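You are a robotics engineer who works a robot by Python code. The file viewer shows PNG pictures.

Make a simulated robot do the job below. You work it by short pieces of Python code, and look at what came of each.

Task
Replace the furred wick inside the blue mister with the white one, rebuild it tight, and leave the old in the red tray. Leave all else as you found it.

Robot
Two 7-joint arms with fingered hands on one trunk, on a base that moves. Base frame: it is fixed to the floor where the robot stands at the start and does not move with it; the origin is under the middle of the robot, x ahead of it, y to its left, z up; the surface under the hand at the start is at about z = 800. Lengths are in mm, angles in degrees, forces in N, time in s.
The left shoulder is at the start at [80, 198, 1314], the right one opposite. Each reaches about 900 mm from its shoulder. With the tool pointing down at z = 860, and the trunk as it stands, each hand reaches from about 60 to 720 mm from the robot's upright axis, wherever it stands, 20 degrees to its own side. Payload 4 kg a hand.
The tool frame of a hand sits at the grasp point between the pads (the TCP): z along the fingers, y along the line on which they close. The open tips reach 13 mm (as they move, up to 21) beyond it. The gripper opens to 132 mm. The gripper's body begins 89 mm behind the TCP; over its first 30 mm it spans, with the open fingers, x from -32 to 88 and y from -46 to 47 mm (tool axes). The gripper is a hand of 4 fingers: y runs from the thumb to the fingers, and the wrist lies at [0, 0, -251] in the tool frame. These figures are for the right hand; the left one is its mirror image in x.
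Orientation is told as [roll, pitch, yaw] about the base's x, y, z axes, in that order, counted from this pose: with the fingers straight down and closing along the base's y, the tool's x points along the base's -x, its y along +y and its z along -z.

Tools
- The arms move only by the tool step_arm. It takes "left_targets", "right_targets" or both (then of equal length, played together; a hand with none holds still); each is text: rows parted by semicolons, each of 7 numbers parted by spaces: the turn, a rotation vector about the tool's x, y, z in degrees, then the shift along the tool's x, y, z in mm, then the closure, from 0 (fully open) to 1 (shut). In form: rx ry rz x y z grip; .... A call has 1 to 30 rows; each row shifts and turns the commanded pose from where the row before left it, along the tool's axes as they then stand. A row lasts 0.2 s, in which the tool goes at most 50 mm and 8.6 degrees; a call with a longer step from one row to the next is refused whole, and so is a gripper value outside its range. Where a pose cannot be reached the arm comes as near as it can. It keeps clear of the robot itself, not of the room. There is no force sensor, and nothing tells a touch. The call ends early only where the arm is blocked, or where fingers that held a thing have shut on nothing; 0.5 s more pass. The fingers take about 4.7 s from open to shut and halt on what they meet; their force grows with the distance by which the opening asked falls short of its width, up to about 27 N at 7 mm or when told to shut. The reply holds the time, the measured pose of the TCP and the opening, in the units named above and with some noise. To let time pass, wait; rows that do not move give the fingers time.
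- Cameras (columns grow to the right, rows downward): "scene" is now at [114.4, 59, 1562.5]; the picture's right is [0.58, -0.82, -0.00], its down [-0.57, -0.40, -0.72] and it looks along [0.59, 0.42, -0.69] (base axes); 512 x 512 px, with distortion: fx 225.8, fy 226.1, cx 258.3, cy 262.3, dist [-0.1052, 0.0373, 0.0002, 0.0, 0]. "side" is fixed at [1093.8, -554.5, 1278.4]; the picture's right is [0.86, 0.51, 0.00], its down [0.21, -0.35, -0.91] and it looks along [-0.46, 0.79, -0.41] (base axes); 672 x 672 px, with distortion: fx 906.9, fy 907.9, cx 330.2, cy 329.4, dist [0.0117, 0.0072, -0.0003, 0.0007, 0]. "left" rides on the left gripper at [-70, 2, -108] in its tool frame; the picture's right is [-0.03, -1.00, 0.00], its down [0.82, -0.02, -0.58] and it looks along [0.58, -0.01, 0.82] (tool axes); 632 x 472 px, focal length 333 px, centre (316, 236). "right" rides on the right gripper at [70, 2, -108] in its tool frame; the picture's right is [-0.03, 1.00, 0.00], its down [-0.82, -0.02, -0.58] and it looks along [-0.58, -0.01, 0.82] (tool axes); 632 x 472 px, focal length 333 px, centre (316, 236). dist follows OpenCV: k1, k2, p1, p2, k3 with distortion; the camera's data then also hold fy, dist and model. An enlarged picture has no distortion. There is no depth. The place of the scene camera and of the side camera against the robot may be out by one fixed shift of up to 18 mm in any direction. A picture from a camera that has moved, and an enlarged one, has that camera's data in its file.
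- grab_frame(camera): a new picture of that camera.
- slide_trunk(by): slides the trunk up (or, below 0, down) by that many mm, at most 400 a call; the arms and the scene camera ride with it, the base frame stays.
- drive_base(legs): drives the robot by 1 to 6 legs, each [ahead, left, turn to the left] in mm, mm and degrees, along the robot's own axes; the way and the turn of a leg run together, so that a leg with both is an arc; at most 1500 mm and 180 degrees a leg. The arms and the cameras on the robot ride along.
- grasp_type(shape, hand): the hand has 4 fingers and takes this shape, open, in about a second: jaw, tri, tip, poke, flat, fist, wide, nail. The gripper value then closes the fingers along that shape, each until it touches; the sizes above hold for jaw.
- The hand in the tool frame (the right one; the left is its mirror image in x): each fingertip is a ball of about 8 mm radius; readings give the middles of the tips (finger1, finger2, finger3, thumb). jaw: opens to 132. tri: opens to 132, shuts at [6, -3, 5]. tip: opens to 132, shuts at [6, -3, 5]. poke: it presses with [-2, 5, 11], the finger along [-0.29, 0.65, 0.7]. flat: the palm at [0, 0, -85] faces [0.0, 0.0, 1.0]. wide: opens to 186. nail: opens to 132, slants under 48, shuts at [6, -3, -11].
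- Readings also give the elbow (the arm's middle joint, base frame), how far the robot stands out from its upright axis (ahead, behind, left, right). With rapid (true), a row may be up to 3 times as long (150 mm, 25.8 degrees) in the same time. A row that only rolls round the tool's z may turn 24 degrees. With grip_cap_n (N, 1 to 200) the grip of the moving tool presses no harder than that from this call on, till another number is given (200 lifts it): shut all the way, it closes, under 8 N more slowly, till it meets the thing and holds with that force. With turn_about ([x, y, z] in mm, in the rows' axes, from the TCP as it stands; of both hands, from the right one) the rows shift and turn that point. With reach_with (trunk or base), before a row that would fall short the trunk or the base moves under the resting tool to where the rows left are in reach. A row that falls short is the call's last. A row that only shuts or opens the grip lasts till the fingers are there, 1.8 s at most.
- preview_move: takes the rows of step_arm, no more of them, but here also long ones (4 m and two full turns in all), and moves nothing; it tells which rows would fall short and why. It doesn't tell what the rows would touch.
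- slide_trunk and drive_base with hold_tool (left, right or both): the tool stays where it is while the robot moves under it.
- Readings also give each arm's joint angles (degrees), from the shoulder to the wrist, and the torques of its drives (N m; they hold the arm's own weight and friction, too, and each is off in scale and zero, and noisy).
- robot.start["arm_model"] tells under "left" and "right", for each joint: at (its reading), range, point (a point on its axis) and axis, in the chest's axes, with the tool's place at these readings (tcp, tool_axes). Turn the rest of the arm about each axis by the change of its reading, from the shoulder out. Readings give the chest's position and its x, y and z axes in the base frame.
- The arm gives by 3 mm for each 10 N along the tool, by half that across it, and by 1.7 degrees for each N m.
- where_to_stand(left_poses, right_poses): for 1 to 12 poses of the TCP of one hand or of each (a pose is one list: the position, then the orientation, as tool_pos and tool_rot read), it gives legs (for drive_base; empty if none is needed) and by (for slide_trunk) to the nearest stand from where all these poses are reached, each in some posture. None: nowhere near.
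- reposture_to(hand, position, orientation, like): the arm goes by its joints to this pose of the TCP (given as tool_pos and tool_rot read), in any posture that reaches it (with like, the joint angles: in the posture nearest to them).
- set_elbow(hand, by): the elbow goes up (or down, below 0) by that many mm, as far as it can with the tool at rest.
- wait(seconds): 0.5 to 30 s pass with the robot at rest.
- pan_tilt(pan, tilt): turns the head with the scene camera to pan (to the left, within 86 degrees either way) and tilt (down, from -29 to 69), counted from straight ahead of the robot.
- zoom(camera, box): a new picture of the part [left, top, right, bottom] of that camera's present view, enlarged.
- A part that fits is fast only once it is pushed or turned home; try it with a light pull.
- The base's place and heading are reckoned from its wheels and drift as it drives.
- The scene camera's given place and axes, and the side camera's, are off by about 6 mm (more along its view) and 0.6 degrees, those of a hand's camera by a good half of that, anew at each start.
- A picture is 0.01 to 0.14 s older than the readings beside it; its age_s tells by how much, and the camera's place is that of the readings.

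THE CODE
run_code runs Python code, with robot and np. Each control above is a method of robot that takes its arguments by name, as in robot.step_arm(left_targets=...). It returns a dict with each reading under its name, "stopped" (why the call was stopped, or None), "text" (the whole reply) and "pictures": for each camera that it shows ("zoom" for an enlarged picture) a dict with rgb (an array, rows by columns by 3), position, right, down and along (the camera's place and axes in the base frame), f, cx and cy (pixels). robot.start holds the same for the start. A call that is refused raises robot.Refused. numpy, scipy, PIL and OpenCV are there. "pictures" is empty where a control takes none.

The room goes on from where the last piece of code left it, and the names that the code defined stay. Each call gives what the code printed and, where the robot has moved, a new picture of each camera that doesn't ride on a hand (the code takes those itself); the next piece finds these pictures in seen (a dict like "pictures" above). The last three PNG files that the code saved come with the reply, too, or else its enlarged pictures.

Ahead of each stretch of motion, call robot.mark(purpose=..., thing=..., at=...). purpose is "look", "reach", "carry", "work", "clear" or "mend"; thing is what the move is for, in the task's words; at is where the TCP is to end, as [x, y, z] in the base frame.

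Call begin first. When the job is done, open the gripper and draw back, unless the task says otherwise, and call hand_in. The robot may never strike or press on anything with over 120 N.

Request:
begin()

```text
The code runs in /workdir/runs/start0.
clock: 0.0
left_tool_pos: [369.8, 380.6, 980.2]
left_tool_rot: [0.2, 0.0, 0.1]
left_grip_width: 132.1
left_shape: jaw
left_fingertips: [[-17.5, 74.1, 5.2], [18.9, 73.8, 4.8], [17.8, -73.5, 4.5], [-17.7, -74.5, 5.5]]
left_joint angles: [32.4, -39.2, 95.2, 62.2, 74.2, -163.9, 131.8]
left_joint torques: [-1.27, 6.07, 11.68, 5.87, -0.03, 0.14, 0.08]
left_elbow: [121.5, 226.5, 1119.5]
right_tool_pos: [527.5, 44.3, 980.7]
right_tool_rot: [-0.1, 0.1, -0.1]
right_grip_width: 132.1
right_shape: jaw
right_fingertips: [[17.5, 74.7, 4.9], [-18.1, 73.9, 4.4], [-17.6, -74.2, 4.3], [17.8, -73.6, 5.1]]
right_joint angles: [-28.4, 18.1, 48.8, 51.3, 105.7, 164.0, 44.1]
right_joint torques: [-1.33, 11.99, 8.97, 6.8, -0.11, 0.1, 0.01]
right_elbow: [274.2, -94.1, 1121.8]
trunk travel left (down, up): [-723.0, 117.0]
robot x, y, heading: [0.3, 0.6, 0.0]
stands out: [589.0, 275.0, 464.0, 288.0]
chest position: [2.1, 1.2, 1313.2]
chest axes: [[1.0, 0.0, -0.002], [0.0, 1.0, -0.0011], [0.002, 0.0011, 1.0]]
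head pan, tilt: [35.2, 43.7]
at 0 s; pictures: scene, side
```

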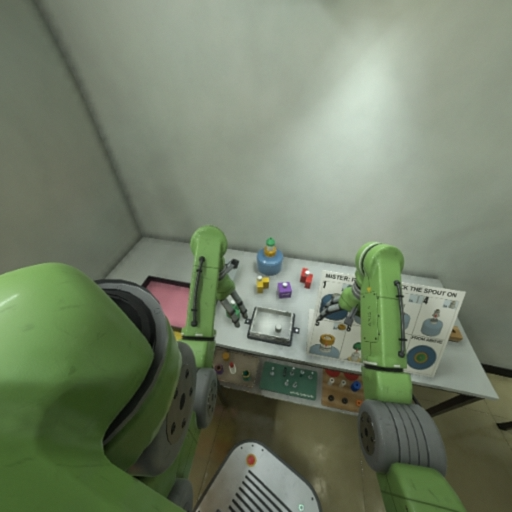

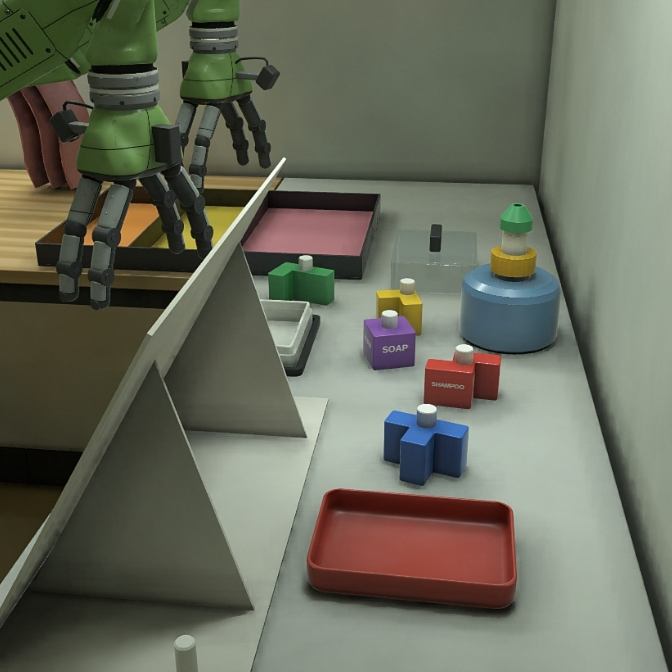

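```python
from PIL import Image
import cv2, json
print(robot.start.keys())
for k,v in robot.start['pictures'].items():
    print(k, {a:(b if a!='rgb' else b.shape) for a,b in v.items()})
print(robot.start['arm_model'])
def sv(p,name): Image.fromarray(np.asarray(p['rgb']).astype(np.uint8)).save(name)
def zm(cam,box,name):
    r=robot.zoom(camera=cam,box=box); p=r['pictures']['zoom']; sv(p,name); return p
z1=zm('scene',[300,240,470,410],'z1.png')
z2=zm('scene',[228,225,318,315],'z2.png')
z3=zm('side',[420,185,600,365],'z3.png')
print({a:(b if a!='rgb' else b.shape) for a,b in z1.items()})
```

```text
dict_keys(['stopped', 'text', 'clock', 'left_tool_pos', 'left_tool_rot', 'left_grip_width', 'left_shape', 'left_fingertips', 'left_joint angles', 'left_joint torques', 'left_elbow', 'right_tool_pos', 'right_tool_rot', 'right_grip_width', 'right_shape', 'right_fingertips', 'right_joint angles', 'right_joint torques', 'right_elbow', 'trunk travel left (down, up)', 'robot x, y, heading', 'stands out', 'chest position', 'chest axes', 'head pan, tilt', 'pictures', 'arm_model'])
scene {'position': array([ 114.4,   59. , 1562.5]), 'right': array([ 5.764e-01, -8.172e-01, -3.000e-04]), 'down': array([-0.5662, -0.3991, -0.7212]), 'along': array([ 0.5892,  0.4159, -0.6927]), 'f': 225.8, 'cx': 258.3, 'cy': 262.3, 'fy': 226.1, 'dist': array([-0.1052,  0.0373,  0.0002,  0.    ,  0.    ]), 'model': 'radial', 'age_s': 0.051, 'rgb': (512, 512, 3)}
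right {'position': array([ 459.3,   45.3, 1089.4]), 'right': array([2.630e-02, 9.997e-01, 4.000e-04]), 'down': array([ 0.8166, -0.0217,  0.5768]), 'along': array([ 0.5766, -0.0149, -0.8169]), 'f': 333.0, 'cx': 316.0, 'cy': 236.0, 'age_s': 0.03, 'rgb': (472, 632, 3)}
left {'position': array([ 439.5,  382.3, 1086.9]), 'right': array([ 0.0263, -0.9997, -0.0014]), 'down': array([-0.8176, -0.0224,  0.5754]), 'along': array([-0.5752, -0.0139, -0.8179]), 'f': 333.0, 'cx': 316.0, 'cy': 236.0, 'age_s': 0.049, 'rgb': (472, 632, 3)}
side {'position': array([1093.8, -554.5, 1278.4]), 'right': array([0.8609, 0.5088, 0.    ]), 'down': array([ 0.2072, -0.3506, -0.9133]), 'along': array([-0.4647,  0.7863, -0.4073]), 'f': 906.9, 'cx': 330.2, 'cy': 329.4, 'fy': 907.9, 'dist': array([ 0.0117,  0.0072, -0.0003,  0.0007,  0.    ]), 'model': 'radial', 'age_s': 0.077, 'rgb': (672, 672, 3)}
{'left': {'at': [32.4, -39.17, 95.24, 62.22, 74.2, -163.91, 131.81], 'range': [[-107.0, 107.0], [-66.0, 124.0], [-26.0, 95.0], [2.0, 147.0], [-164.0, 164.0], [-164.0, 164.0], [-172.0, 172.0]], 'point': [[77.2, 196.0, 100.5], [77.4, 196.1, 0.5], [-11.9, 139.4, -129.9], [122.9, 225.0, -193.4], [209.9, 280.2, -178.6], [363.9, 377.9, -79.9], [364.3, 378.2, -149.9]], 'axis': [[-0.002, -0.0011, 1.0], [0.5358, -0.8443, 0.0002], [0.5358, -0.8443, 0.0002], [0.5358, -0.8443, 0.0002], [-0.7425, -0.4713, -0.4759], [-0.58, -0.6472, 0.4948], [-0.0054, -0.0035, 1.0]], 'slides': [False, False, False, False, False, False, False], 'tcp': [365.3, 378.8, -331.2], 'tool_axes': [[-1.0, 0.0, -0.0054], [0.0, 1.0, 0.0035], [0.0054, 0.0035, -1.0]]}, 'right': {'at': [-28.39, 18.05, 48.78, 51.3, 105.67, 164.0, 44.07], 'range': [[-107.0, 107.0], [-66.0, 124.0], [-26.0, 95.0], [2.0, 147.0], [-164.0, 164.0], [-164.0, 164.0], [-172.0, 172.0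]], 'point': [[77.2, -199.0, 100.1], [77.4, -198.9, 0.1], [123.5, -174.0, -159.5], [271.9, -93.8, -192.0], [362.5, -44.8, -177.5], [523.3, 42.1, -79.3], [523.5, 42.2, -149.3]], 'axis': [[0.002, 0.0011, -1.0], [0.4755, -0.8797, 0.0], [0.4755, -0.8797, 0.0], [0.4755, -0.8797, 0.0], [0.7749, 0.4188, 0.4735], [0.6236, 0.6029, -0.4976], [0.003, 0.0012, -1.0]], 'slides': [False, False, False, False, False, False, False], 'tcp': [524.1, 42.4, -330.7], 'tool_axes': [[-1.0, 0.0, -0.003], [0.0, 1.0, 0.0012], [0.003, 0.0012, -1.0]]}}
{'position': array([ 114.4,   59. , 1562.5]), 'right': array([ 5.764e-01, -8.172e-01, -3.000e-04]), 'down': array([-0.5662, -0.3991, -0.7212]), 'along': array([ 0.5892,  0.4159, -0.6927]), 'f': 619.6, 'cx': -115.0, 'cy': 70.5, 'age_s': 0.051, 'rgb': (512, 512, 3)}
at 0 s; pictures: z1.png, z2.png, z3.png
```

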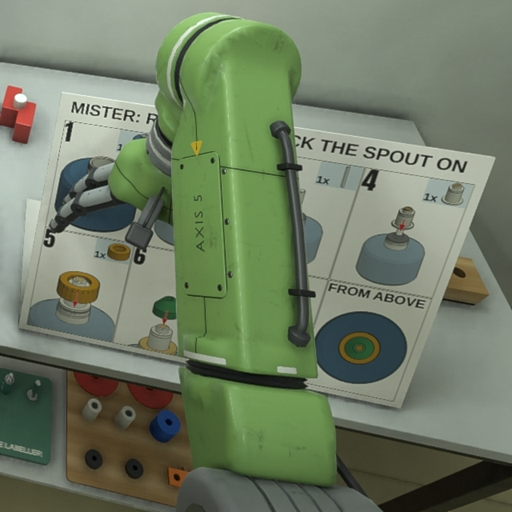

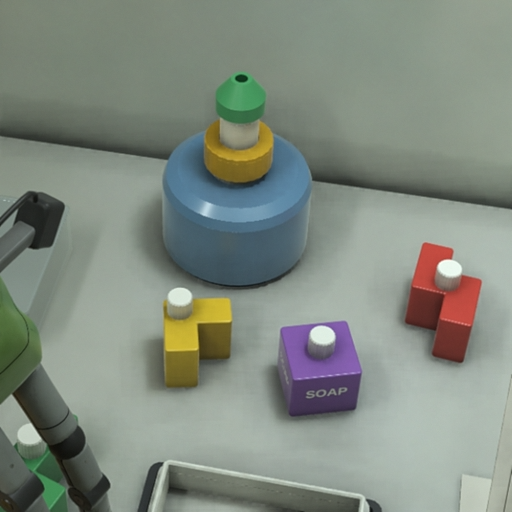

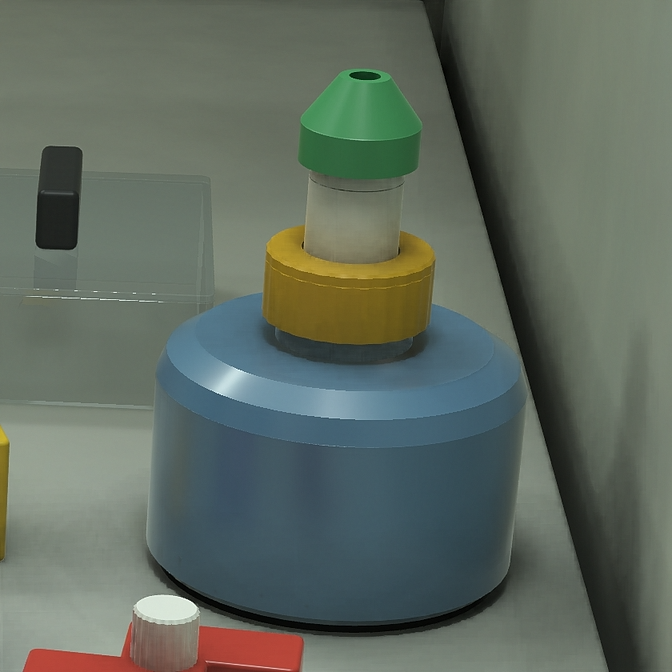

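```python
pr=robot.grab_frame(camera='right')['pictures']['right']; sv(pr,'r.png')
pl=robot.grab_frame(camera='left')['pictures']['left']; sv(pl,'l.png')
z4=zm('scene',[225,280,310,365],'z4.png')
```

```text
at 0 s; pictures: r.png, l.png, z4.png
```

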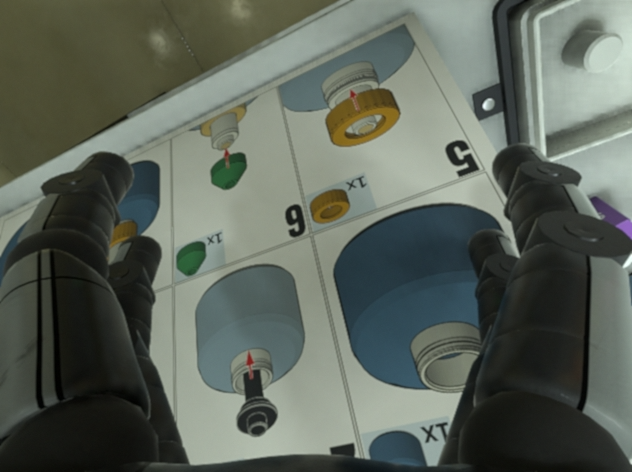

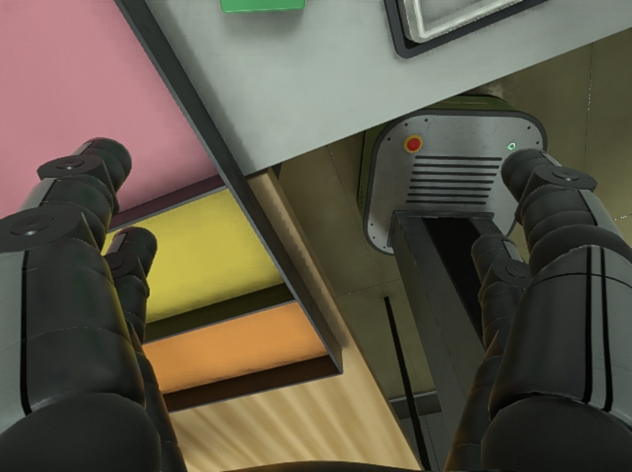

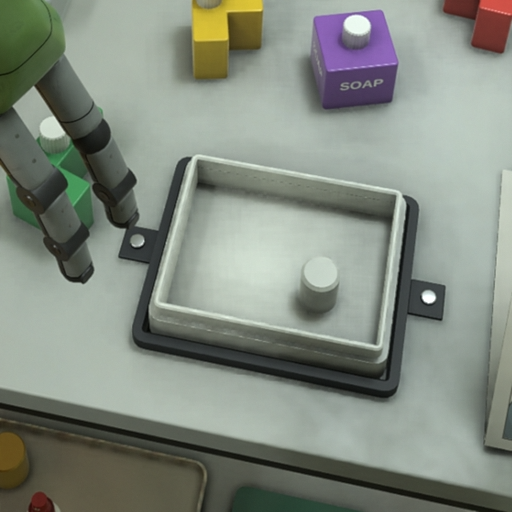

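```python
def zmr(cam,box,name,rot=True):
    r=robot.zoom(camera=cam,box=box); p=r['pictures']['zoom']
    im=Image.fromarray(np.asarray(p['rgb']).astype(np.uint8))
    if rot: im=im.rotate(180)
    im.save(name); return p
zmr('right',[170,320,340,450],'z1.png')
zmr('right',[160,40,420,235],'z2.png')
zm('scene',[395,280,470,355],'z3.png');
```

```text
at 0 s; pictures: z1.png, z2.png, z3.png
```

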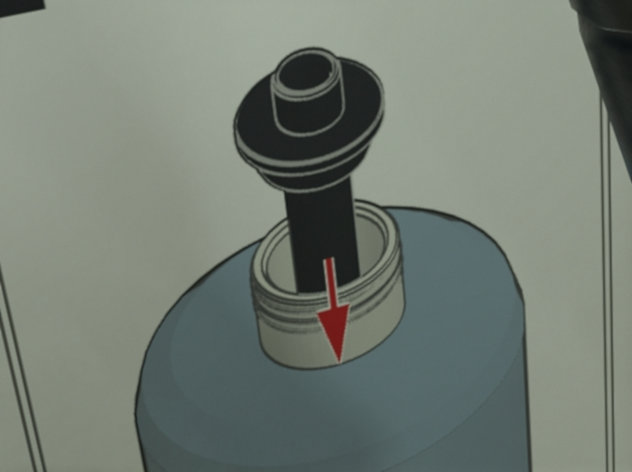

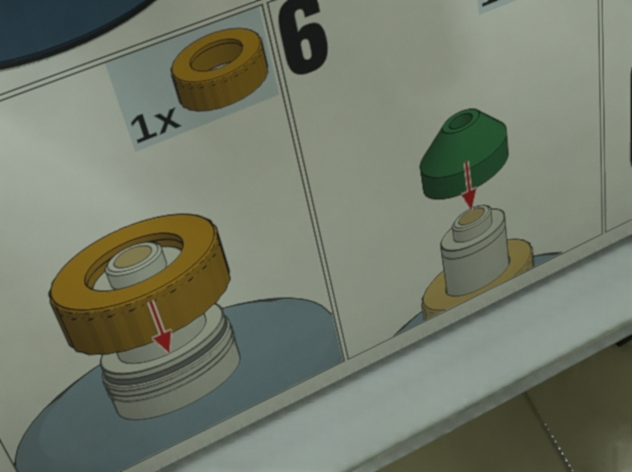

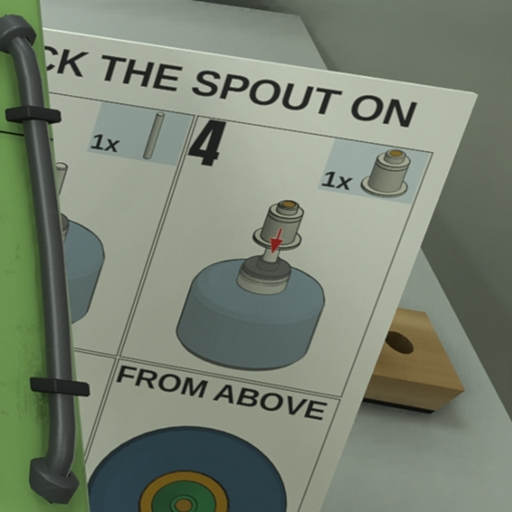

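```python
zm('side',[100,500,272,672],'z1.png')
zm('scene',[400,260,512,372],'z2.png')
zm('scene',[100,210,260,370],'z3.png');
```

```text
at 0 s; pictures: z1.png, z2.png, z3.png
```

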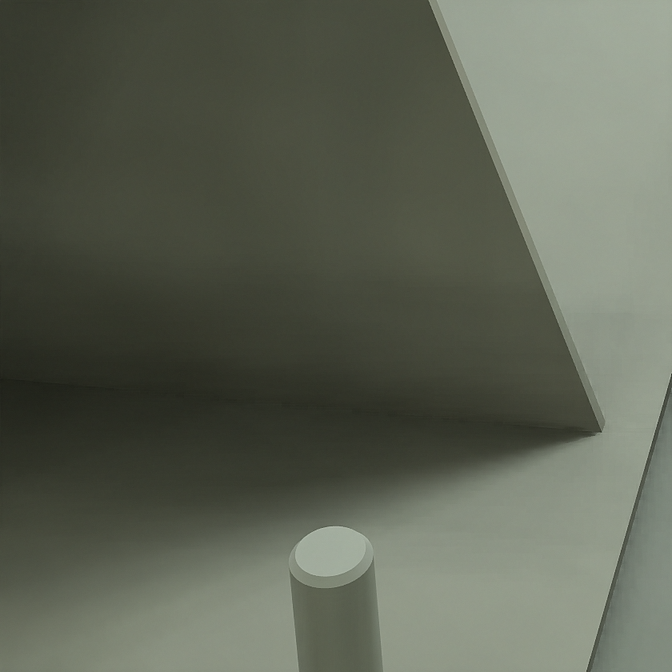

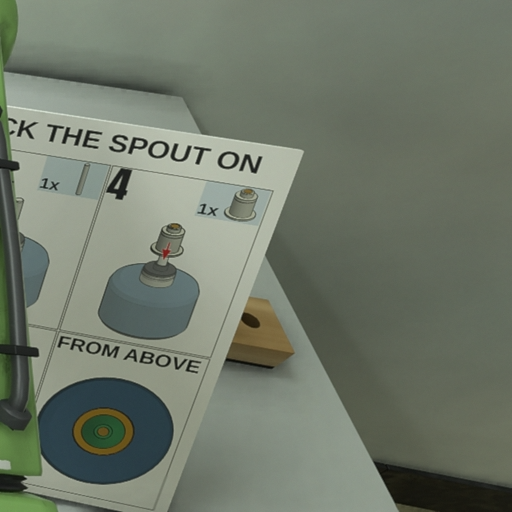

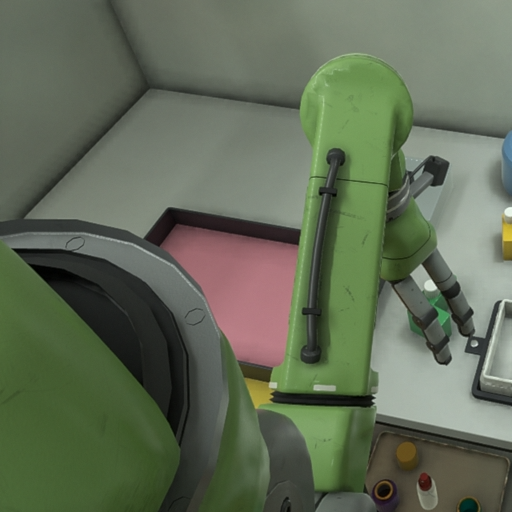

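```python
from scipy.spatial.transform import Rotation as Rot
np.set_printoptions(precision=1,suppress=True)
def ray(p,u,v):
    fy=p.get('fy',p['f'])
    if 'dist' in p:
        K=np.array([[p['f'],0,p['cx']],[0,fy,p['cy']],[0,0,1.]])
        xy=cv2.undistortPointsIter(np.array([[[u,v]]],float),K,np.array(p['dist'],float),None,None,(cv2.TERM_CRITERIA_COUNT|cv2.TERM_CRITERIA_EPS,100,1e-9))[0,0]
    else: xy=[(u-p['cx'])/p['f'],(v-p['cy'])/fy]
    d=xy[0]*np.array(p['right'])+xy[1]*np.array(p['down'])+np.array(p['along'])
    return np.array(p['position'],float),d/np.linalg.norm(d)
def onz(p,u,v,z):
    o,d=ray(p,u,v); return o+d*(z-o[2])/d[2]
def proj(p,X):
    X=np.atleast_2d(np.array(X,float))-np.array(p['position'])
    x=X@np.array(p['right']);y=X@np.array(p['down']);z=X@np.array(p['along'])
    x=x/z;y=y/z
    if 'dist' in p:
        k1,k2,p1,p2,k3=p['dist'];r2=x*x+y*y;k=1+k1*r2+k2*r2**2+k3*r2**3
        x,y=x*k+2*p1*x*y+p2*(r2+2*x*x),y*k+p1*(r2+2*y*y)+2*p2*x*y
    return np.c_[p['f']*x+p['cx'],p.get('fy',p['f'])*y+p['cy']]
def tri(*obs):
    A=np.zeros((3,3));b=np.zeros(3);rs=[]
    for p,u,v in obs:
        o,d=ray(p,u,v);M=np.eye(3)-np.outer(d,d);A+=M;b+=M@o;rs.append((o,M))
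    X=np.linalg.solve(A,b)
    return X,[round(float(np.linalg.norm(M@(X-o))),1) for o,M in rs]
S0=robot.start['pictures']['scene'];D0=robot.start['pictures']['side']
zs=zm('scene',[228,225,318,315],'a.png'); zd=zm('side',[420,185,600,365],'b.png')
print('spout top',tri((zs,241,78),(zd,365,75)))
print('soap knob',tri((zs,321,336),(D0,389.5,314)))
print('yellow knob',tri((zs,179,298),(D0,407,282)))
print('red knob',tri((zs,449,270),(D0,464,349)))
print('soap corner bottom',tri((zs,355,408),(D0,371,369)))
for n,(u,v) in dict(tl=(141,237),tr=(439,279),br=(498,397),bf=(218,345),cardL=(309,353),cardR=(434,377),wood=(456,340)).items():
    print(n,onz(S0,u,v,800))
for n,(u,v) in dict(t1=(310,592),t2=(512,607),wall1=(535,185),wall2=(655,672),cb=(328,398),cb2=(252,672),leg1=(305,436),leg2=(254,609),blue=(425,483),red=(450,407),mist=(508,352)).items():
    print(n,onz(D0,u,v,800))
print('card top L',tri((S0,322,270),(D0,284,158)))
print('card top R',tri((S0,465,292),(D0,150,334)))
```

```text
spout top (array([757.6, 449.7, 977.7]), [1.3, 1.3])
soap knob (array([661.3, 314. , 867.2]), [1.1, 1.1])
yellow knob (array([632.8, 418.2, 866.9]), [1.3, 1.3])
red knob (array([773.2, 268.3, 867.6]), [0.8, 0.8])
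soap corner bottom (array([658.5, 278. , 811.6]), [2.2, 2.2])
tl [ 547.7 1183.4  800. ]
tr [1166.5 -255.   800. ]
br [ 698.5 -451.3  800. ]
bf [331.8 388.9 800. ]
cardL [492.  109.1 800. ]
cardR [ 650.  -280.4  800. ]
wood [ 847.7 -338.   800. ]
t1 [791.6 -74.4 800. ]
t2 [933.9  -9.9 800. ]
wall1 [ 540.2 1190.7  800. ]
wall2 [1042.9  -21.8  800. ]
cb [640.7 207.4 800. ]
cb2 [ 800.4 -165.9  800. ]
leg1 [662.1 125.2 800. ]
leg2 [ 764.9 -112.7  800. ]
blue [804.5 109.9 800. ]
red [765.2 257.3 800. ]
mist [770.2 421.4 800. ]
card top L (array([ 612.9,  173.6, 1072.9]), [1.8, 1.8])
card top R (array([ 777.2, -213.6, 1072.9]), [0.0, 0.0])
at 0 s; pictures: a.png, b.png
```

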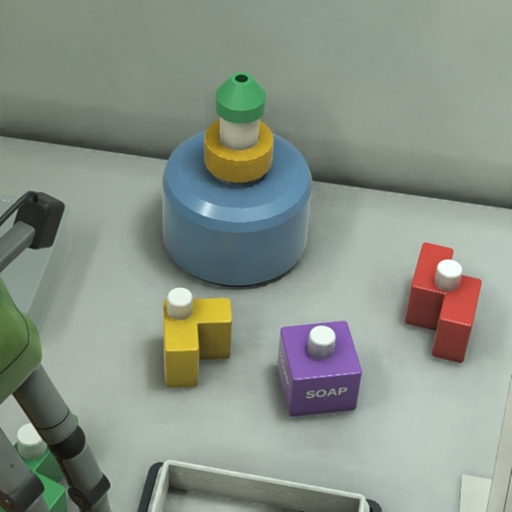

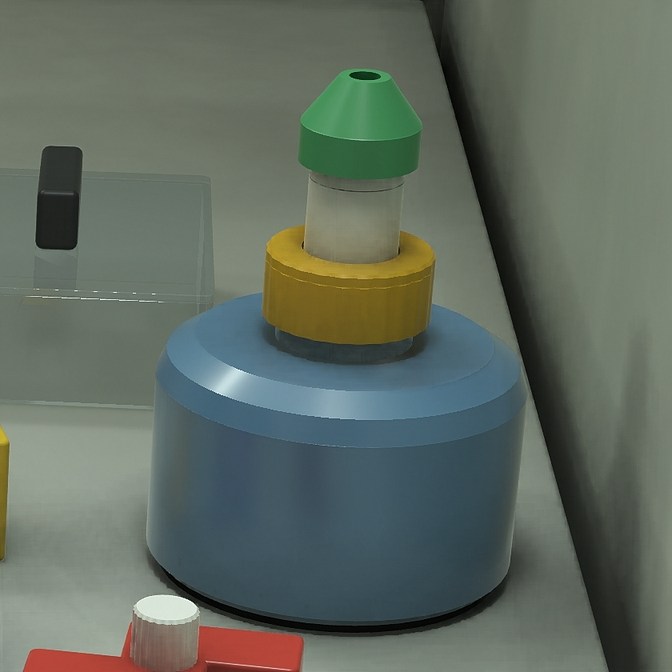

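```python
TH=np.radians(23.0)
nA=np.array([np.cos(TH),np.sin(TH),0]);nB=np.array([-np.sin(TH),np.cos(TH),0]);nZ=np.array([0,0,1.])
MT=np.array([nA,nB,nZ])
def T(X): return MT@np.array(X,float)
def W(a,b,z): return MT.T@np.array([a,b,z],float)
for n,(u,v,z) in dict(e1=(250,175,800),e2=(632,30,800),w1=(272,170,800),w2=(418,470,800),tr1=(343,370,835),tr2=(250,175,835),tr3=(130,0,835)).items():
    print(n,T(onz(pl,u,v,z)))
print('estop',tri((pl,413,144),(S0,251,461)), 'led',tri((pl,512,146),(S0,301,507)))
zb=tri((pl,512,146),(S0,301,507))[0][2]
for u,v in [(375,150),(400,120),(520,112),(545,140),(367,230),(390,210),(490,212)]:
    print('base',onz(pl,u,v,zb))
zm('scene',[180,322,370,512],'z1.png')
zm('left',[340,80,632,300],'z2.png')
zm('side',[0,0,336,336],'z3.png');
```

```text
e1 [453.6 286.4 800. ]
e2 [453.4 -28.8 800. ]
w1 [450.6 265.1 800. ]
w2 [-265.3  275.1  800. ]
tr1 [179.8 290.5 835. ]
tr2 [465.8 273.4 835. ]
tr3 [597.  287.1 835. ]
estop (array([149.8, 126.7, 255. ]), [1.6, 1.6]) led (array([ 152.4, -124.8,  259.3]), [0.8, 0.8])
base [131.9 223.7 259.3]
base [209.  172.5 259.3]
base [ 235.5 -112.8  259.3]
base [ 169.4 -201.7  259.3]
base [-116.3  215.9  259.3]
base [-45.2 157.7 259.3]
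base [ -44.  -132.1  259.3]
at 0 s; pictures: z1.png, z2.png, z3.png
```

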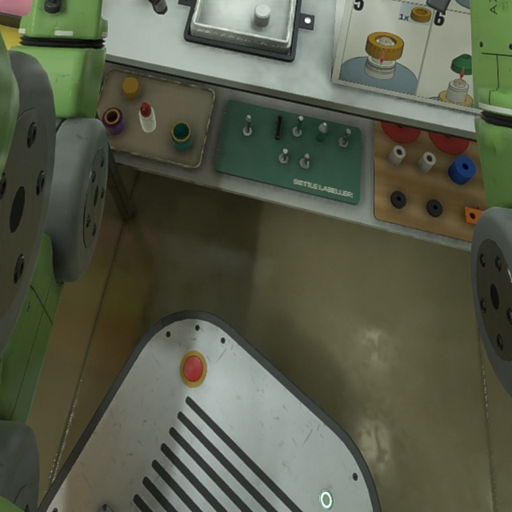

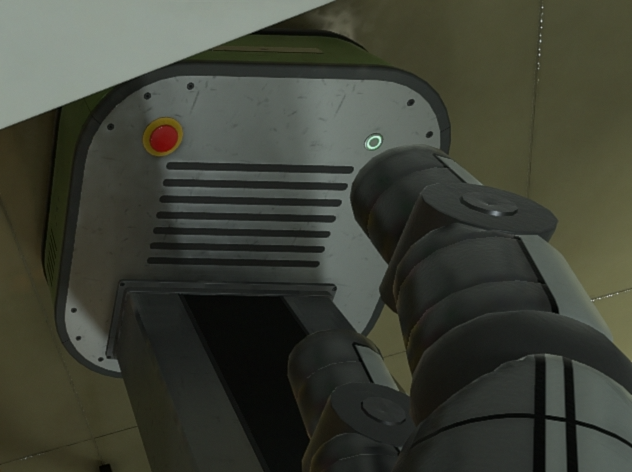

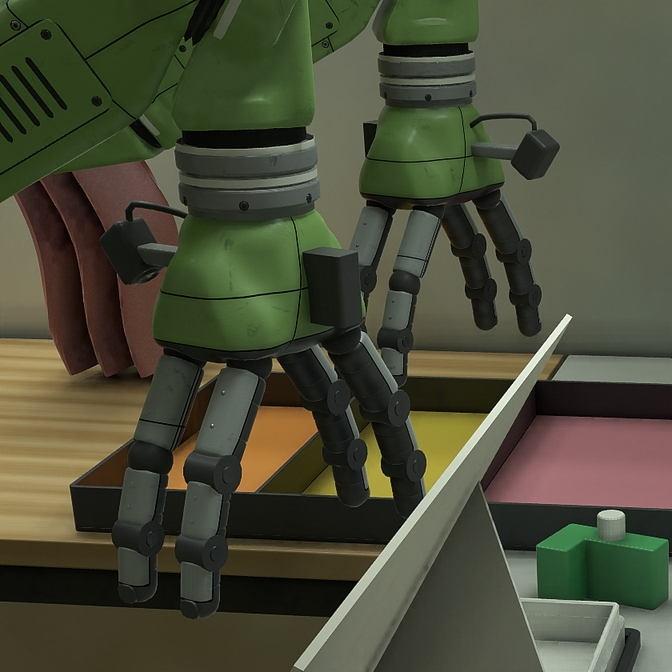

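```python
zz=zm('scene',[180,322,370,512],'a.png')
print('leg foot',T(onz(zz,128,218,0)),'leg top',T(onz(zz,112,165,300)))
for z in (400,500,600): print('shelf',z,T(onz(zz,200,184,z)),T(onz(zz,450,246,z)))
print('sculpt',T(onz(D0,55,187,800)))
print('wall',T(onz(D0,541,186,800)),T(onz(D0,672,650,800)))
print('wick', [T(onz(D0,185.5,640,z)) for z in (880,900,920,940)])
print('tray', [T(onz(D0,u,v,825)) for u,v in [(328,491),(512,502),(516,580),(308,566)]])
print('glass box', [T(onz(D0,u,v,800)) for u,v in [(391,291),(470,294)]], T(onz(D0,436,228,900)))
# mister profile from side zoom
C=np.array([757.6,449.7,0])
def prof(p,uL,uR,v,C=C):
    o,d=ray(p,(uL+uR)/2,v); t=((C-o)[:2]@d[:2])/(d[:2]@d[:2]); X=o+t*d
    depth=(X-o)@np.array(p['along'])
    d1=ray(p,uL,v)[1];d2=ray(p,uR,v)[1]
    return X.round(1), round(np.arccos(d1@d2)*t,1)
for n,a in dict(top=(341,390,75),sp_sh=(301,422,128),sp_bot=(299,419,159),head=(306,401,215),ring_top=(265,437,250),ring_bot=(262,432,314),neck=(275,414,338),tank_top=(195,495,335),tank_sh=(156,526,385),tank_bot=(147,512,545),foot=(155,503,562)).items():
    print(n,prof(zd,*a))
AM=robot.start['arm_model']
def fk(side,q):
    m=AM[side];R=np.eye(3);t=np.zeros(3);pts=[]
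    for i in range(7):
        p=np.array(m['point'][i]);ax=np.array(m['axis'][i]);ax=ax/np.linalg.norm(ax)
        pts.append(R@p+t)
        Ri=Rot.from_rotvec(ax*np.radians(q[i]-m['at'][i])).as_matrix()
        t=t+R@(p-Ri@p);R=R@Ri
    return R@np.array(m['tcp'])+t,R@np.array(m['tool_axes']).T,np.array(pts)
print(fk('right',AM['right']['at']))
```

```text
leg foot [429.7 283.2   0. ] leg top [454.6 293.1 300. ]
shelf 400 [432.8  99.  400. ] [ 431.3 -348.9  400. ]
shelf 500 [406.6  91.3 500. ] [ 405.2 -318.   500. ]
shelf 600 [380.4  83.6 600. ] [ 379.1 -287.2  600. ]
sculpt [ 12.6 743.3 800. ]
wall [973.8 878.7 800. ] [ 967.7 -404.1  800. ]
wick [array([ 646.1, -524.4,  880. ]), array([ 653.3, -545.2,  900. ]), array([ 660.5, -565.9,  920. ]), array([ 667.8, -586.7,  940. ])]
tray [array([ 700. , -274.8,  825. ]), array([ 859. , -270.2,  825. ]), array([ 856.9, -372.9,  825. ]), array([ 698.2, -377.7,  825. ])]
glass box [array([717.1, 270.6, 800. ]), array([828.9, 273.8, 800. ])] [776.6 259.  900. ]
top (array([757. , 449.5, 976.6]), np.float64(15.1))
sp_sh (array([757.2, 449.6, 959.3]), np.float64(37.6))
sp_bot (array([757.3, 449.6, 949.1]), np.float64(37.4))
head (array([757.1, 449.5, 930.3]), np.float64(29.9))
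ring_top (array([757.2, 449.6, 918.5]), np.float64(54.3))
ring_bot (array([757.7, 449.7, 896.6]), np.float64(54.1))
neck (array([757.6, 449.7, 888.3]), np.float64(44.4))
tank_top (array([757.7, 449.7, 889.3]), np.float64(95.7))
tank_sh (array([757.8, 449.8, 871.8]), np.float64(118.8))
tank_bot (array([758.5, 450. , 814.5]), np.float64(119.7))
foot (array([758.8, 450.1, 808.2]), np.float64(114.4))
(array([ 524.1,   42.4, -330.7]), array([[-1.,  0.,  0.],
       [ 0.,  1.,  0.],
       [-0.,  0., -1.]]), array([[  77.2, -199. ,  100.1],
       [  77.4, -198.9,    0.1],
       [ 123.5, -174. , -159.5],
       [ 271.9,  -93.8, -192. ],
       [ 362.5,  -44.8, -177.5],
       [ 523.3,   42.1,  -79.3],
       [ 523.5,   42.2, -149.3]]))
at 0 s; pictures: a.png
```

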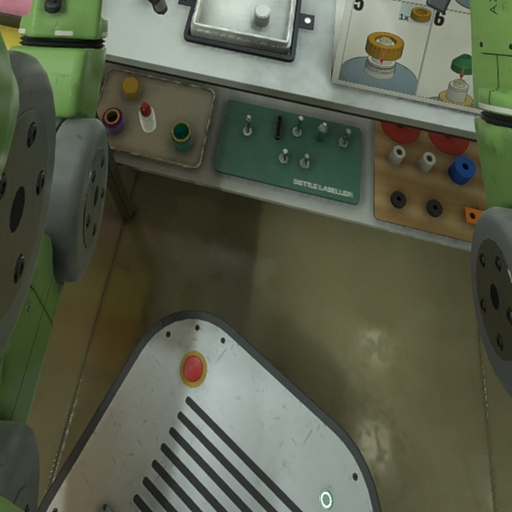

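```python
R0=np.diag([-1.,1,-1])
def rpy2R(r): return Rot.from_euler('xyz',r,degrees=True).as_matrix()@R0
def R2rpy(R): return Rot.from_matrix(R@R0.T).as_euler('xyz',degrees=True)
def Rz(a): return Rot.from_euler('z',a,degrees=True).as_matrix()
def Ry(a): return Rot.from_euler('y',a,degrees=True).as_matrix()
def Rx(a): return Rot.from_euler('x',a,degrees=True).as_matrix()
def ori(az,lean,roll=0):
    # az: azimuth in bench frame toward which fingers lean; lean from straight down; roll 0 => tool -x is up/forward
    return Rz(23+az)@Ry(-lean)@R0@Rz(roll)
def pose(p,R): return [float(x) for x in list(p)+list(R2rpy(R))]
M=np.array([757.5,449.6,0]);print(T(M))
Lp=[pose(M+[0,0,z],ori(0,0)) for z in (908,990)]
for Rp in ([pose(M+[0,0,850],ori(10,65,180))],):
    r=robot.where_to_stand(left_poses=Lp,right_poses=Rp);print(r['text'])
print(robot.where_to_stand(left_poses=Lp)['text'])
print(robot.where_to_stand(right_poses=Lp)['text'])
print(robot.where_to_stand(right_poses=Lp,left_poses=[pose(M+[0,0,850],ori(-30,65,0))])['text'])
print(robot.where_to_stand(right_poses=[pose(W(780,-325,830),ori(0,0))])['text'])
def overlay(p,pts,name,sc=1):
    im=np.ascontiguousarray(np.asarray(p['rgb']).astype(np.uint8)).copy()
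    if sc!=1: im=cv2.resize(im,None,fx=sc,fy=sc,interpolation=cv2.INTER_CUBIC)
    for u,v in proj(p,pts): cv2.circle(im,(int(round((u+.5)*sc-.5)),int(round((v+.5)*sc-.5))),2,(255,0,255),-1)
    Image.fromarray(im).save(name)
st=robot.start
def chest(st): return np.array(st['chest position']),np.array(st['chest axes']).T
pts=[]
for s in ('left','right'):
    tcp,R,P=fk(s,st[s+'_joint angles']);c,Rc=chest(st)
    pts+=list((Rc@P.T).T+c)+[Rc@tcp+c]
    Rt=rpy2R(st[s+'_tool_rot'])
    pts+=[np.array(st[s+'_tool_pos'])+Rt@np.array(f) for f in st[s+'_fingertips']]
overlay(S0,pts,'o1.png',2)
overlay(zm('side',[0,0,336,336],'a.png'),pts,'o2.png')
```

```text
[873.  117.9   0. ]
legs: None
by: None
legs: [[150.0, 0.0, 0.0], [0.0, 0.0, -30.0]]
by: -100.0
legs: [[75.0, 150.0, 0.0], [0.0, 0.0, 90.0]]
by: -100.0
legs: None
by: None
legs: [[150.0, 0.0, 0.0], [0.0, 0.0, 60.0]]
by: -100.0
at 0 s; pictures: scene, side, o1.png, a.png, o2.png
```

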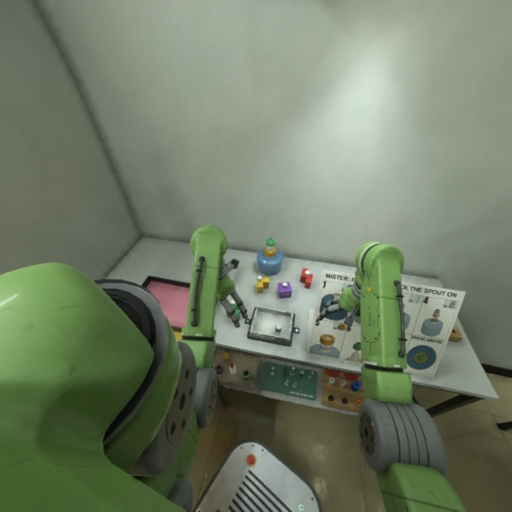

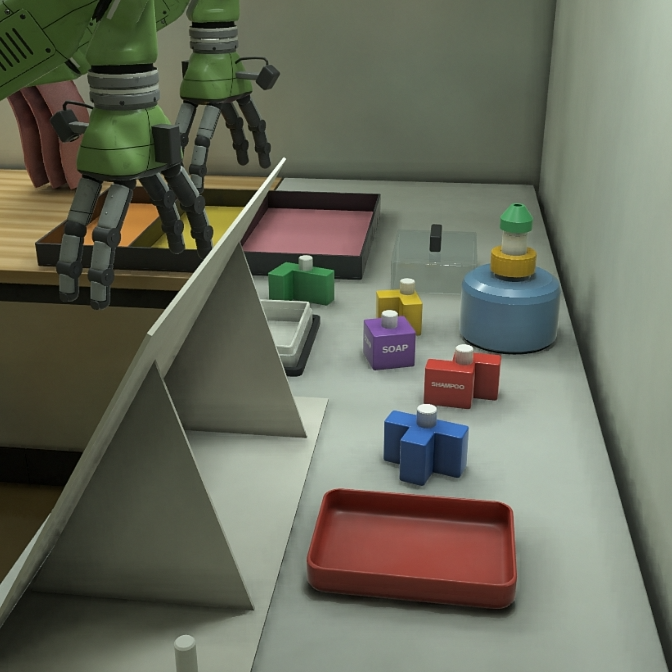

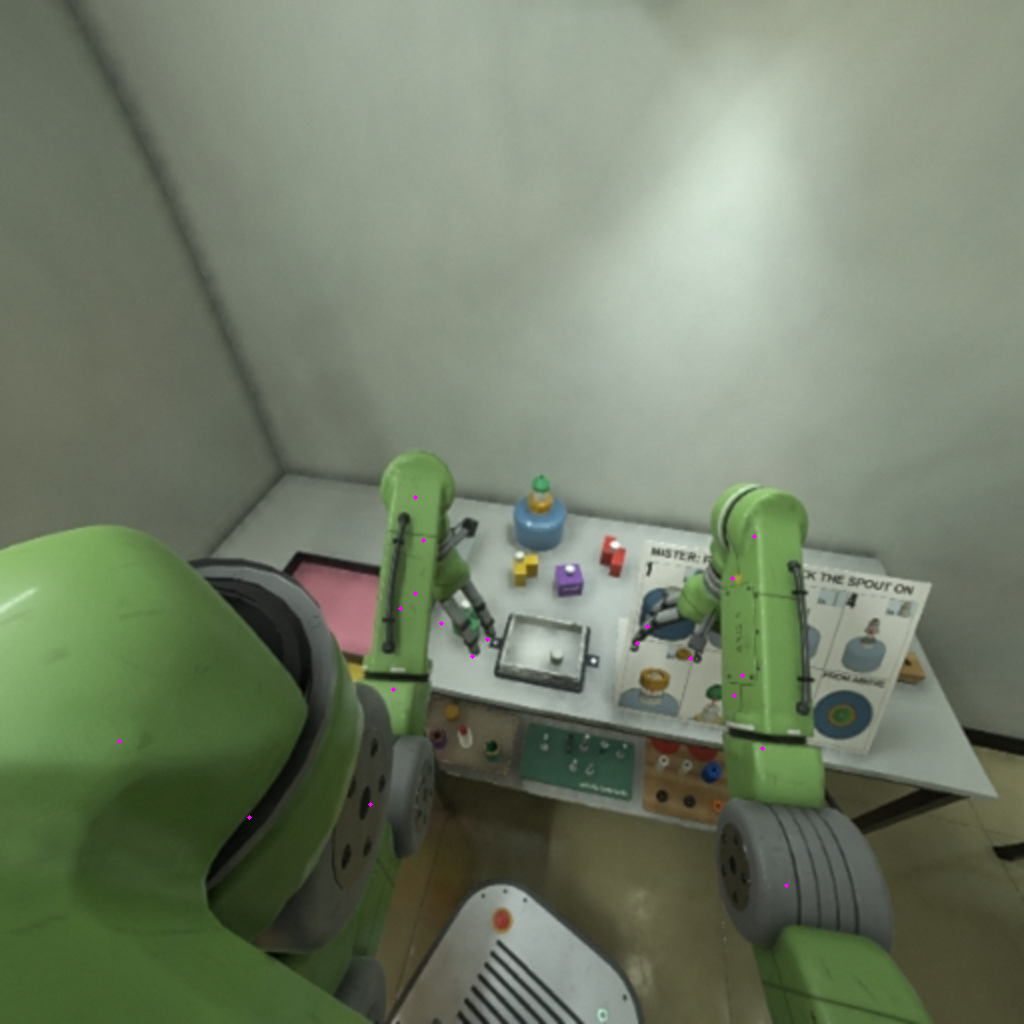

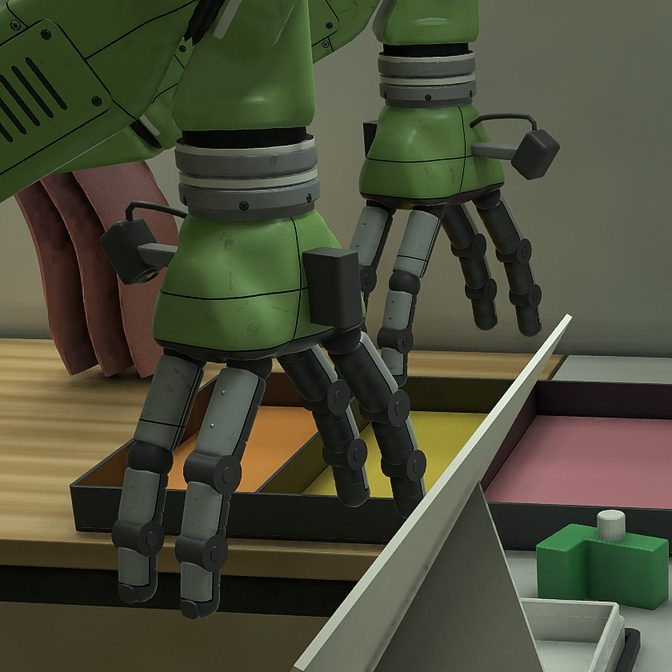

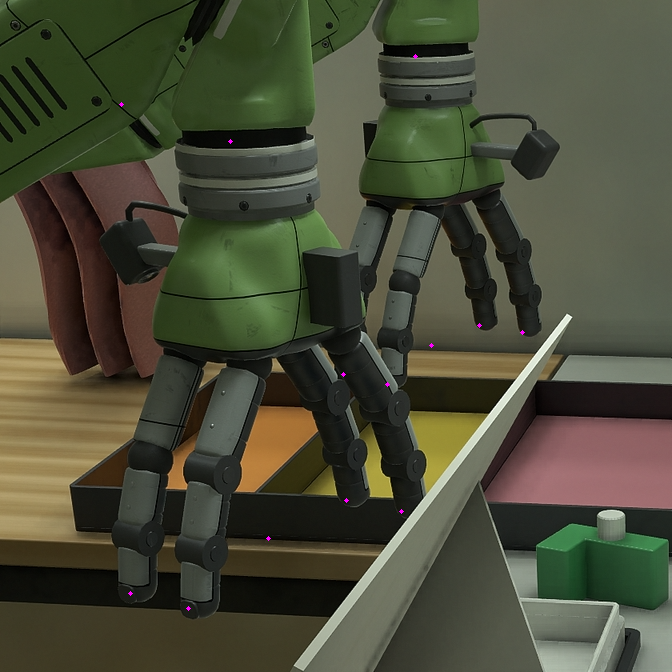

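```python
import time
def q(lp=None,rp=None):
    kw={}
    if lp: kw['left_poses']=lp
    if rp: kw['right_poses']=rp
    r=robot.where_to_stand(**kw)
    if r['legs'] is None: return None
    L=np.array(r['legs']).reshape(-1,3).sum(0) if len(r['legs']) else np.zeros(3)
    return T([L[0],L[1],0])[:2],L[2]-23,r['by']
t0=time.time()
for a in (780,810,840,870,900):
    print(a,q([pose(W(a,100,950),ori(0,0))],[pose(W(a,-300,950),ori(0,0))]),time.time()-t0)
for az,lean in ((10,65),(25,65),(25,50)):
    print(az,lean,q(None,[pose(M+[0,0,850],ori(az,lean,180))]), q([pose(M+[0,0,908],ori(0,0))],[pose(M+[0,0,850],ori(az,lean,180))]))
zm('scene',[380,340,512,472],'z1.png');zm('scene',[205,340,285,420],'z2.png');
```

```text
780 (array([138.1, -58.6]), np.float64(-8.0), -100.0) 0.5484814643859863
810 None 0.989703893661499
840 None 1.4375965595245361
870 None 1.8452320098876953
900 None 2.4861695766448975
10 65 (array([127.6, 108.8]), np.float64(7.0), -100.0) None
25 65 (array([98.3, 39.7]), np.float64(7.0), -200.0) (array([138.1, -58.6]), np.float64(-23.0), -300.0)
25 50 (array([127.6, 108.8]), np.float64(7.0), -100.0) None
at 0 s; pictures: scene, side, z1.png, z2.png
```

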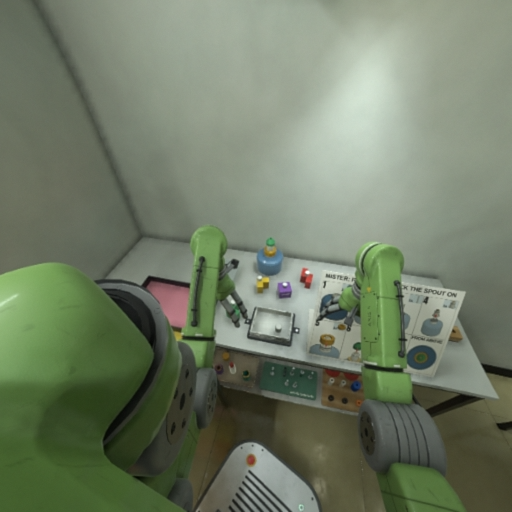

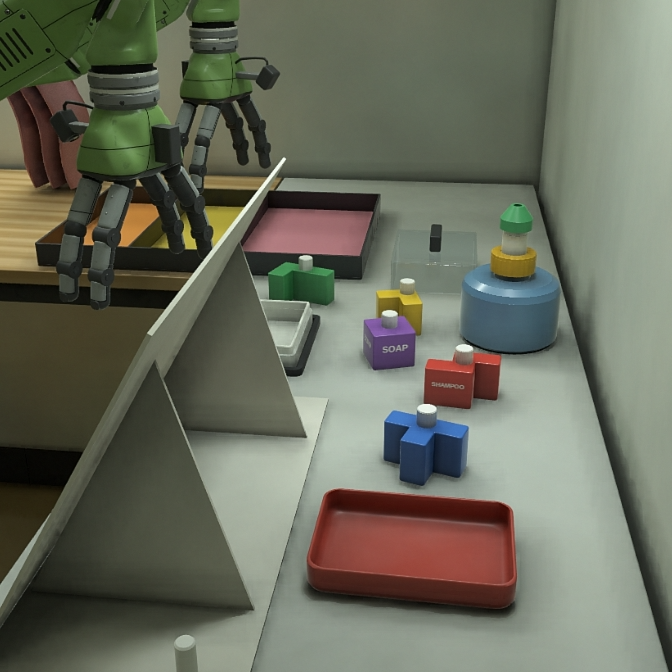

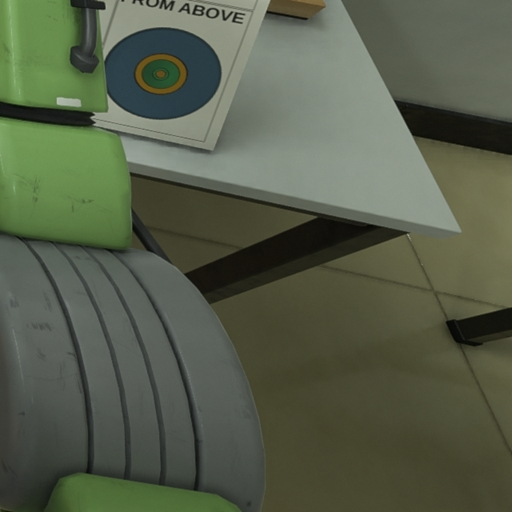

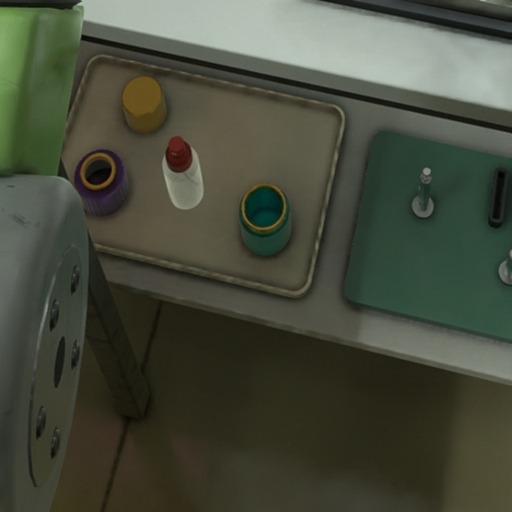

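```python
from scipy.optimize import least_squares, minimize
zw=zm('scene',[380,340,512,472],'a.png')
print('skirting',T(onz(zw,420,139,0)),T(onz(zw,505,153,0)),'chair foot',T(onz(zw,455,340,0)), 'corner',T(onz(zw,461,232,800)))
def chest_at(a0,b0,h,z): return W(a0,b0,z)+Rz(23+h)@np.array([2.,1,0]),Rz(23+h)
def fkw(side,q,ch):
    t,R,P=fk(side,q);c,Rc=ch
    return Rc@t+c,Rc@R,(Rc@P.T).T+c
def ik(side,p,R,ch,q0,elb=0.,reg=0.01):
    rg=np.array(AM[side]['range']);q0=np.clip(np.array(q0,float),rg[:,0]+.01,rg[:,1]-.01)
    def f(q):
        t,Rt,P=fkw(side,q,ch)
        return np.r_[t-p,5*np.degrees(Rot.from_matrix(Rt@R.T).as_rotvec()),reg*(q-q0),elb*(P[3,2]-1600)]
    s=least_squares(f,q0,bounds=(rg[:,0],rg[:,1]),max_nfev=60)
    return s.x,np.linalg.norm(s.fun[:6])
def segd(p0,p1,q0,q1,n=25):
    A=p0+np.linspace(0,1,n)[:,None]*(p1-p0);d=q1-q0
    t=np.clip((A-q0)@d/(d@d),0,1);return np.linalg.norm(A-q0-t[:,None]*d,axis=1).min()
cTL=np.array([612.9,173.6,1073]);cTR=np.array([777.2,-213.6,1073])
def cardclear(P):
    return [round(segd(P[i],P[j],cTL,cTR)) for i,j in((3,4),(4,5),(5,6))]
qR0=np.array(st['right_joint angles']);qL0=np.array(st['left_joint angles'])
t0=time.time()
for (a0,b0,h) in ((175,35,22),(160,50,28)):
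    print('stand',a0,b0,h)
    ch=chest_at(a0,b0,h,1215)
    for z in (910,1020):
        qq,e=ik('right',M+[0,0,z],ori(0,0),ch,qR0);print(' ring',z,qq,round(e,1),cardclear(fkw('right',qq,ch)[2]))
    qq,e=ik('left',M+[0,0,850],ori(-42,70,0),ch,[0,30,30,20,74,-90,100]);print(' tank',qq,round(e,1),T(fkw('left',qq,ch)[2][3]))
    ch=chest_at(a0,b0,h,1428)
    for a in (760,790,820):
        qq,e=ik('right',W(a,-310,840),ori(0,0),ch,qR0,elb=.01);print(' tray',a,qq,round(e,1),cardclear(fkw('right',qq,ch)[2]))
    qq,e=ik('right',W(660,-566,905),ori(-40,0),ch,qR0,elb=.01);print(' wick',qq,round(e,1),cardclear(fkw('right',qq,ch)[2]))
print(time.time()-t0)
```

```text
skirting [  966.4 -1435.8     0. ] [  971.9 -1574.      0. ] chair foot [  641.  -1324.6     0. ] corner [ 461.9 -688.7  800. ]
stand 175 35 22
 ring 910 [ -1.3  50.3  21.2  38.6 123.9 142.7  57.2] 0.0 [88, 137, 312]
 ring 1020 [ -1.3  58.6  30.3  28.7 106.9 162.6  40.2] 0.0 [124, 177, 337]
 tank [-18.9  25.2  21.6  42.6  78.3 -56.2  33.1] 0.0 [393.3 259.6 974.9]
 tray 760 [ 45.7  12.2  55.2   2.  156.3  82.2  42.8] 0.0 [104, 66, 128]
 tray 790 [ 44.3  23.6  42.4   2.  156.9  80.5  44.8] 0.0 [98, 80, 158]
 tray 820 [ 43.1  39.   23.9   2.  158.3  76.6  47.4] 0.0 [107, 101, 188]
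 wick [ 75.   40.1  31.1   2.  154.5  87.   51.6] 0.0 [170, 101, 73]
stand 160 50 28
 ring 910 [  7.5  45.7  25.7  40.8 120.4 147.2  50.9] 0.0 [101, 144, 312]
 ring 1020 [  7.5  53.3  39.4  25.2 105.6 164.   36.1] 0.0 [133, 181, 337]
 tank [-26.6  40.4  10.2  32.3  82.  -51.3  24.4] 0.0 [ 399.3  268.3 1009.2]
 tray 760 [ 55.1  17.4  49.5   2.  156.5  81.5  39.6] 0.0 [103, 68, 128]
 tray 790 [ 53.6  29.6  35.3   2.  157.4  79.2  42. ] 0.0 [101, 84, 158]
 tray 820 [ 52.2  50.8   8.8   2.  159.7  72.5  45.7] 0.1 [119, 112, 188]
 wick [ 82.9  68.4 -10.3   9.2 157.3  79.4  52.6] 0.2 [183, 105, 72]
0.48291969299316406
at 0 s; pictures: a.png
```

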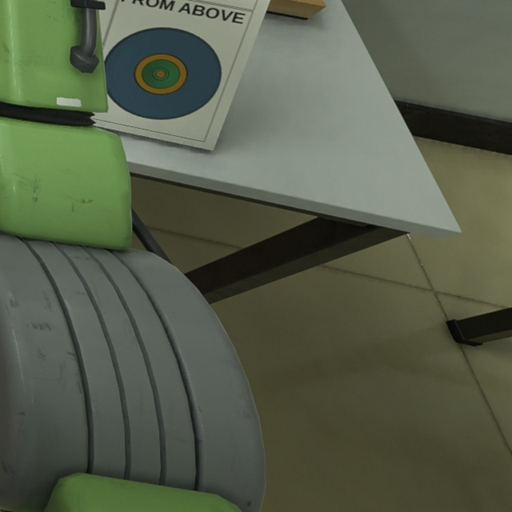

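```python
from scipy.interpolate import PchipInterpolator
from scipy.spatial.transform import Slerp
cmd={s:[np.array(st[s+'_tool_pos'],float),rpy2R(st[s+'_tool_rot']),0.0] for s in ('left','right')}
def rv(R): return np.degrees(Rot.from_matrix(R).as_rotvec())
def path(side,wps,vmax=35.,wmax=7.5,n=None,smooth=0.12,start=None):
    """wps: list of (p,R,grip); returns dense smooth list of poses, eased at both ends"""
    K=[tuple(start or cmd[side])]
    for w in wps:
        K.append((K[-1][0] if w[0] is None else np.array(w[0],float),K[-1][1] if w[1] is None else w[1],K[-1][2] if w[2] is None else w[2]))
    d=np.array([max(np.linalg.norm(b[0]-a[0])/vmax,np.linalg.norm(rv(a[1].T@b[1]))/wmax,1e-3) for a,b in zip(K,K[1:])])
    s=np.r_[0,np.cumsum(d)];L=s[-1];N=401;u=np.linspace(0,L,N)
    P=np.c_[[np.interp(u,s,[k[0][i] for k in K]) for i in range(3)]].T
    G=np.interp(u,s,[k[2] for k in K])
    if len(K)>2 and smooth>0:
        h=max(1,int(N*smooth/2));Pe=np.r_[2*P[0]-P[h:0:-1],P,2*P[-1]-P[-2:-h-2:-1]]
        P=np.c_[[np.convolve(Pe[:,i],np.ones(2*h+1)/(2*h+1),'valid') for i in range(3)]].T
    sl=Slerp(s,Rot.from_matrix([k[1] for k in K]))
    if n is None: n=int(np.ceil(L))+2
    w=np.ones(n)
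    if n>=5: w[[0,-1]]=.35;w[[1,-2]]=.75
    elif n>=3: w[[0,-1]]=.6
    tt=np.minimum(np.cumsum(w)/w.sum()*L,L)
    return [(np.array([np.interp(t,u,P[:,i]) for i in range(3)]),sl(t).as_matrix(),float(np.interp(t,u,G))) for t in tt]
def rows(side,poses):
    p,R,g=cmd[side];out=[]
    for p2,R2,g2 in poses:
        out.append(' '.join('%.3f'%x for x in np.r_[rv(R.T@R2),R.T@(p2-p),g2]));p,R=p2,R2
    return '; '.join(out)
def show(r,sides=('left','right')):
    if r['stopped']: print('STOPPED:',r['stopped'])
    for s in sides:
        p=np.array(r[s+'_tool_pos']);R=rpy2R(r[s+'_tool_rot'])
        print(s,'pos',p,'bench',T(p),'rot',r[s+'_tool_rot'],'w',r[s+'_grip_width'],'err',p-cmd[s][0],rv(R@cmd[s][1].T))
        print('   q',r[s+'_joint angles'],'tq',r[s+'_joint torques'],'elbow',T(r[s+'_elbow']))
    print('chest',r['chest position'],'base',r['robot x, y, heading'],'card',cardclear(fkw('right',r['right_joint angles'],chest(r))[2]),'t',r['clock'])
def run(left=None,right=None,quiet=False,**kw):
    global st
    n=len(left or right)
    for i in range(0,n,30):
        a={}
        if left: a['left_targets']=rows('left',left[i:i+30])
        if right: a['right_targets']=rows('right',right[i:i+30])
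        st=robot.step_arm(**a,**kw)
        if left: cmd['left']=list(left[i:i+30][-1])
        if right: cmd['right']=list(right[i:i+30][-1])
        if st['stopped']: break
    if not quiet or st['stopped']: show(st,[s for s,x in(('left',left),('right',right)) if x])
    return st
def prev(left=None,right=None):
    a={}
    if left: a['left_targets']=rows('left',left)
    if right: a['right_targets']=rows('right',right)
    r=robot.preview_move(**a);print(r['text']);return r
def sync(r,sides=('left','right')):
    for s in sides: cmd[s][0]=np.array(r[s+'_tool_pos'],float);cmd[s][1]=rpy2R(r[s+'_tool_rot'])
def mark(purpose,thing,at): robot.mark(purpose=purpose,thing=thing,at=[float(x) for x in at])
P1=path('right',[([545,10,1040],None,0.1),([600,-150,1112],Rz(-20)@R0,0.3)])
print(len(P1));prev(right=P1);
```

```text
10
every row is in reach
right fingertips at the last pose, as now bent (base frame): [[608.0, -75.0, 1107.0], [641.0, -88.0, 1107.0], [591.0, -227.0, 1107.0], [557.0, -214.0, 1107.0]]
at 0 s; pictures: scene, side
```

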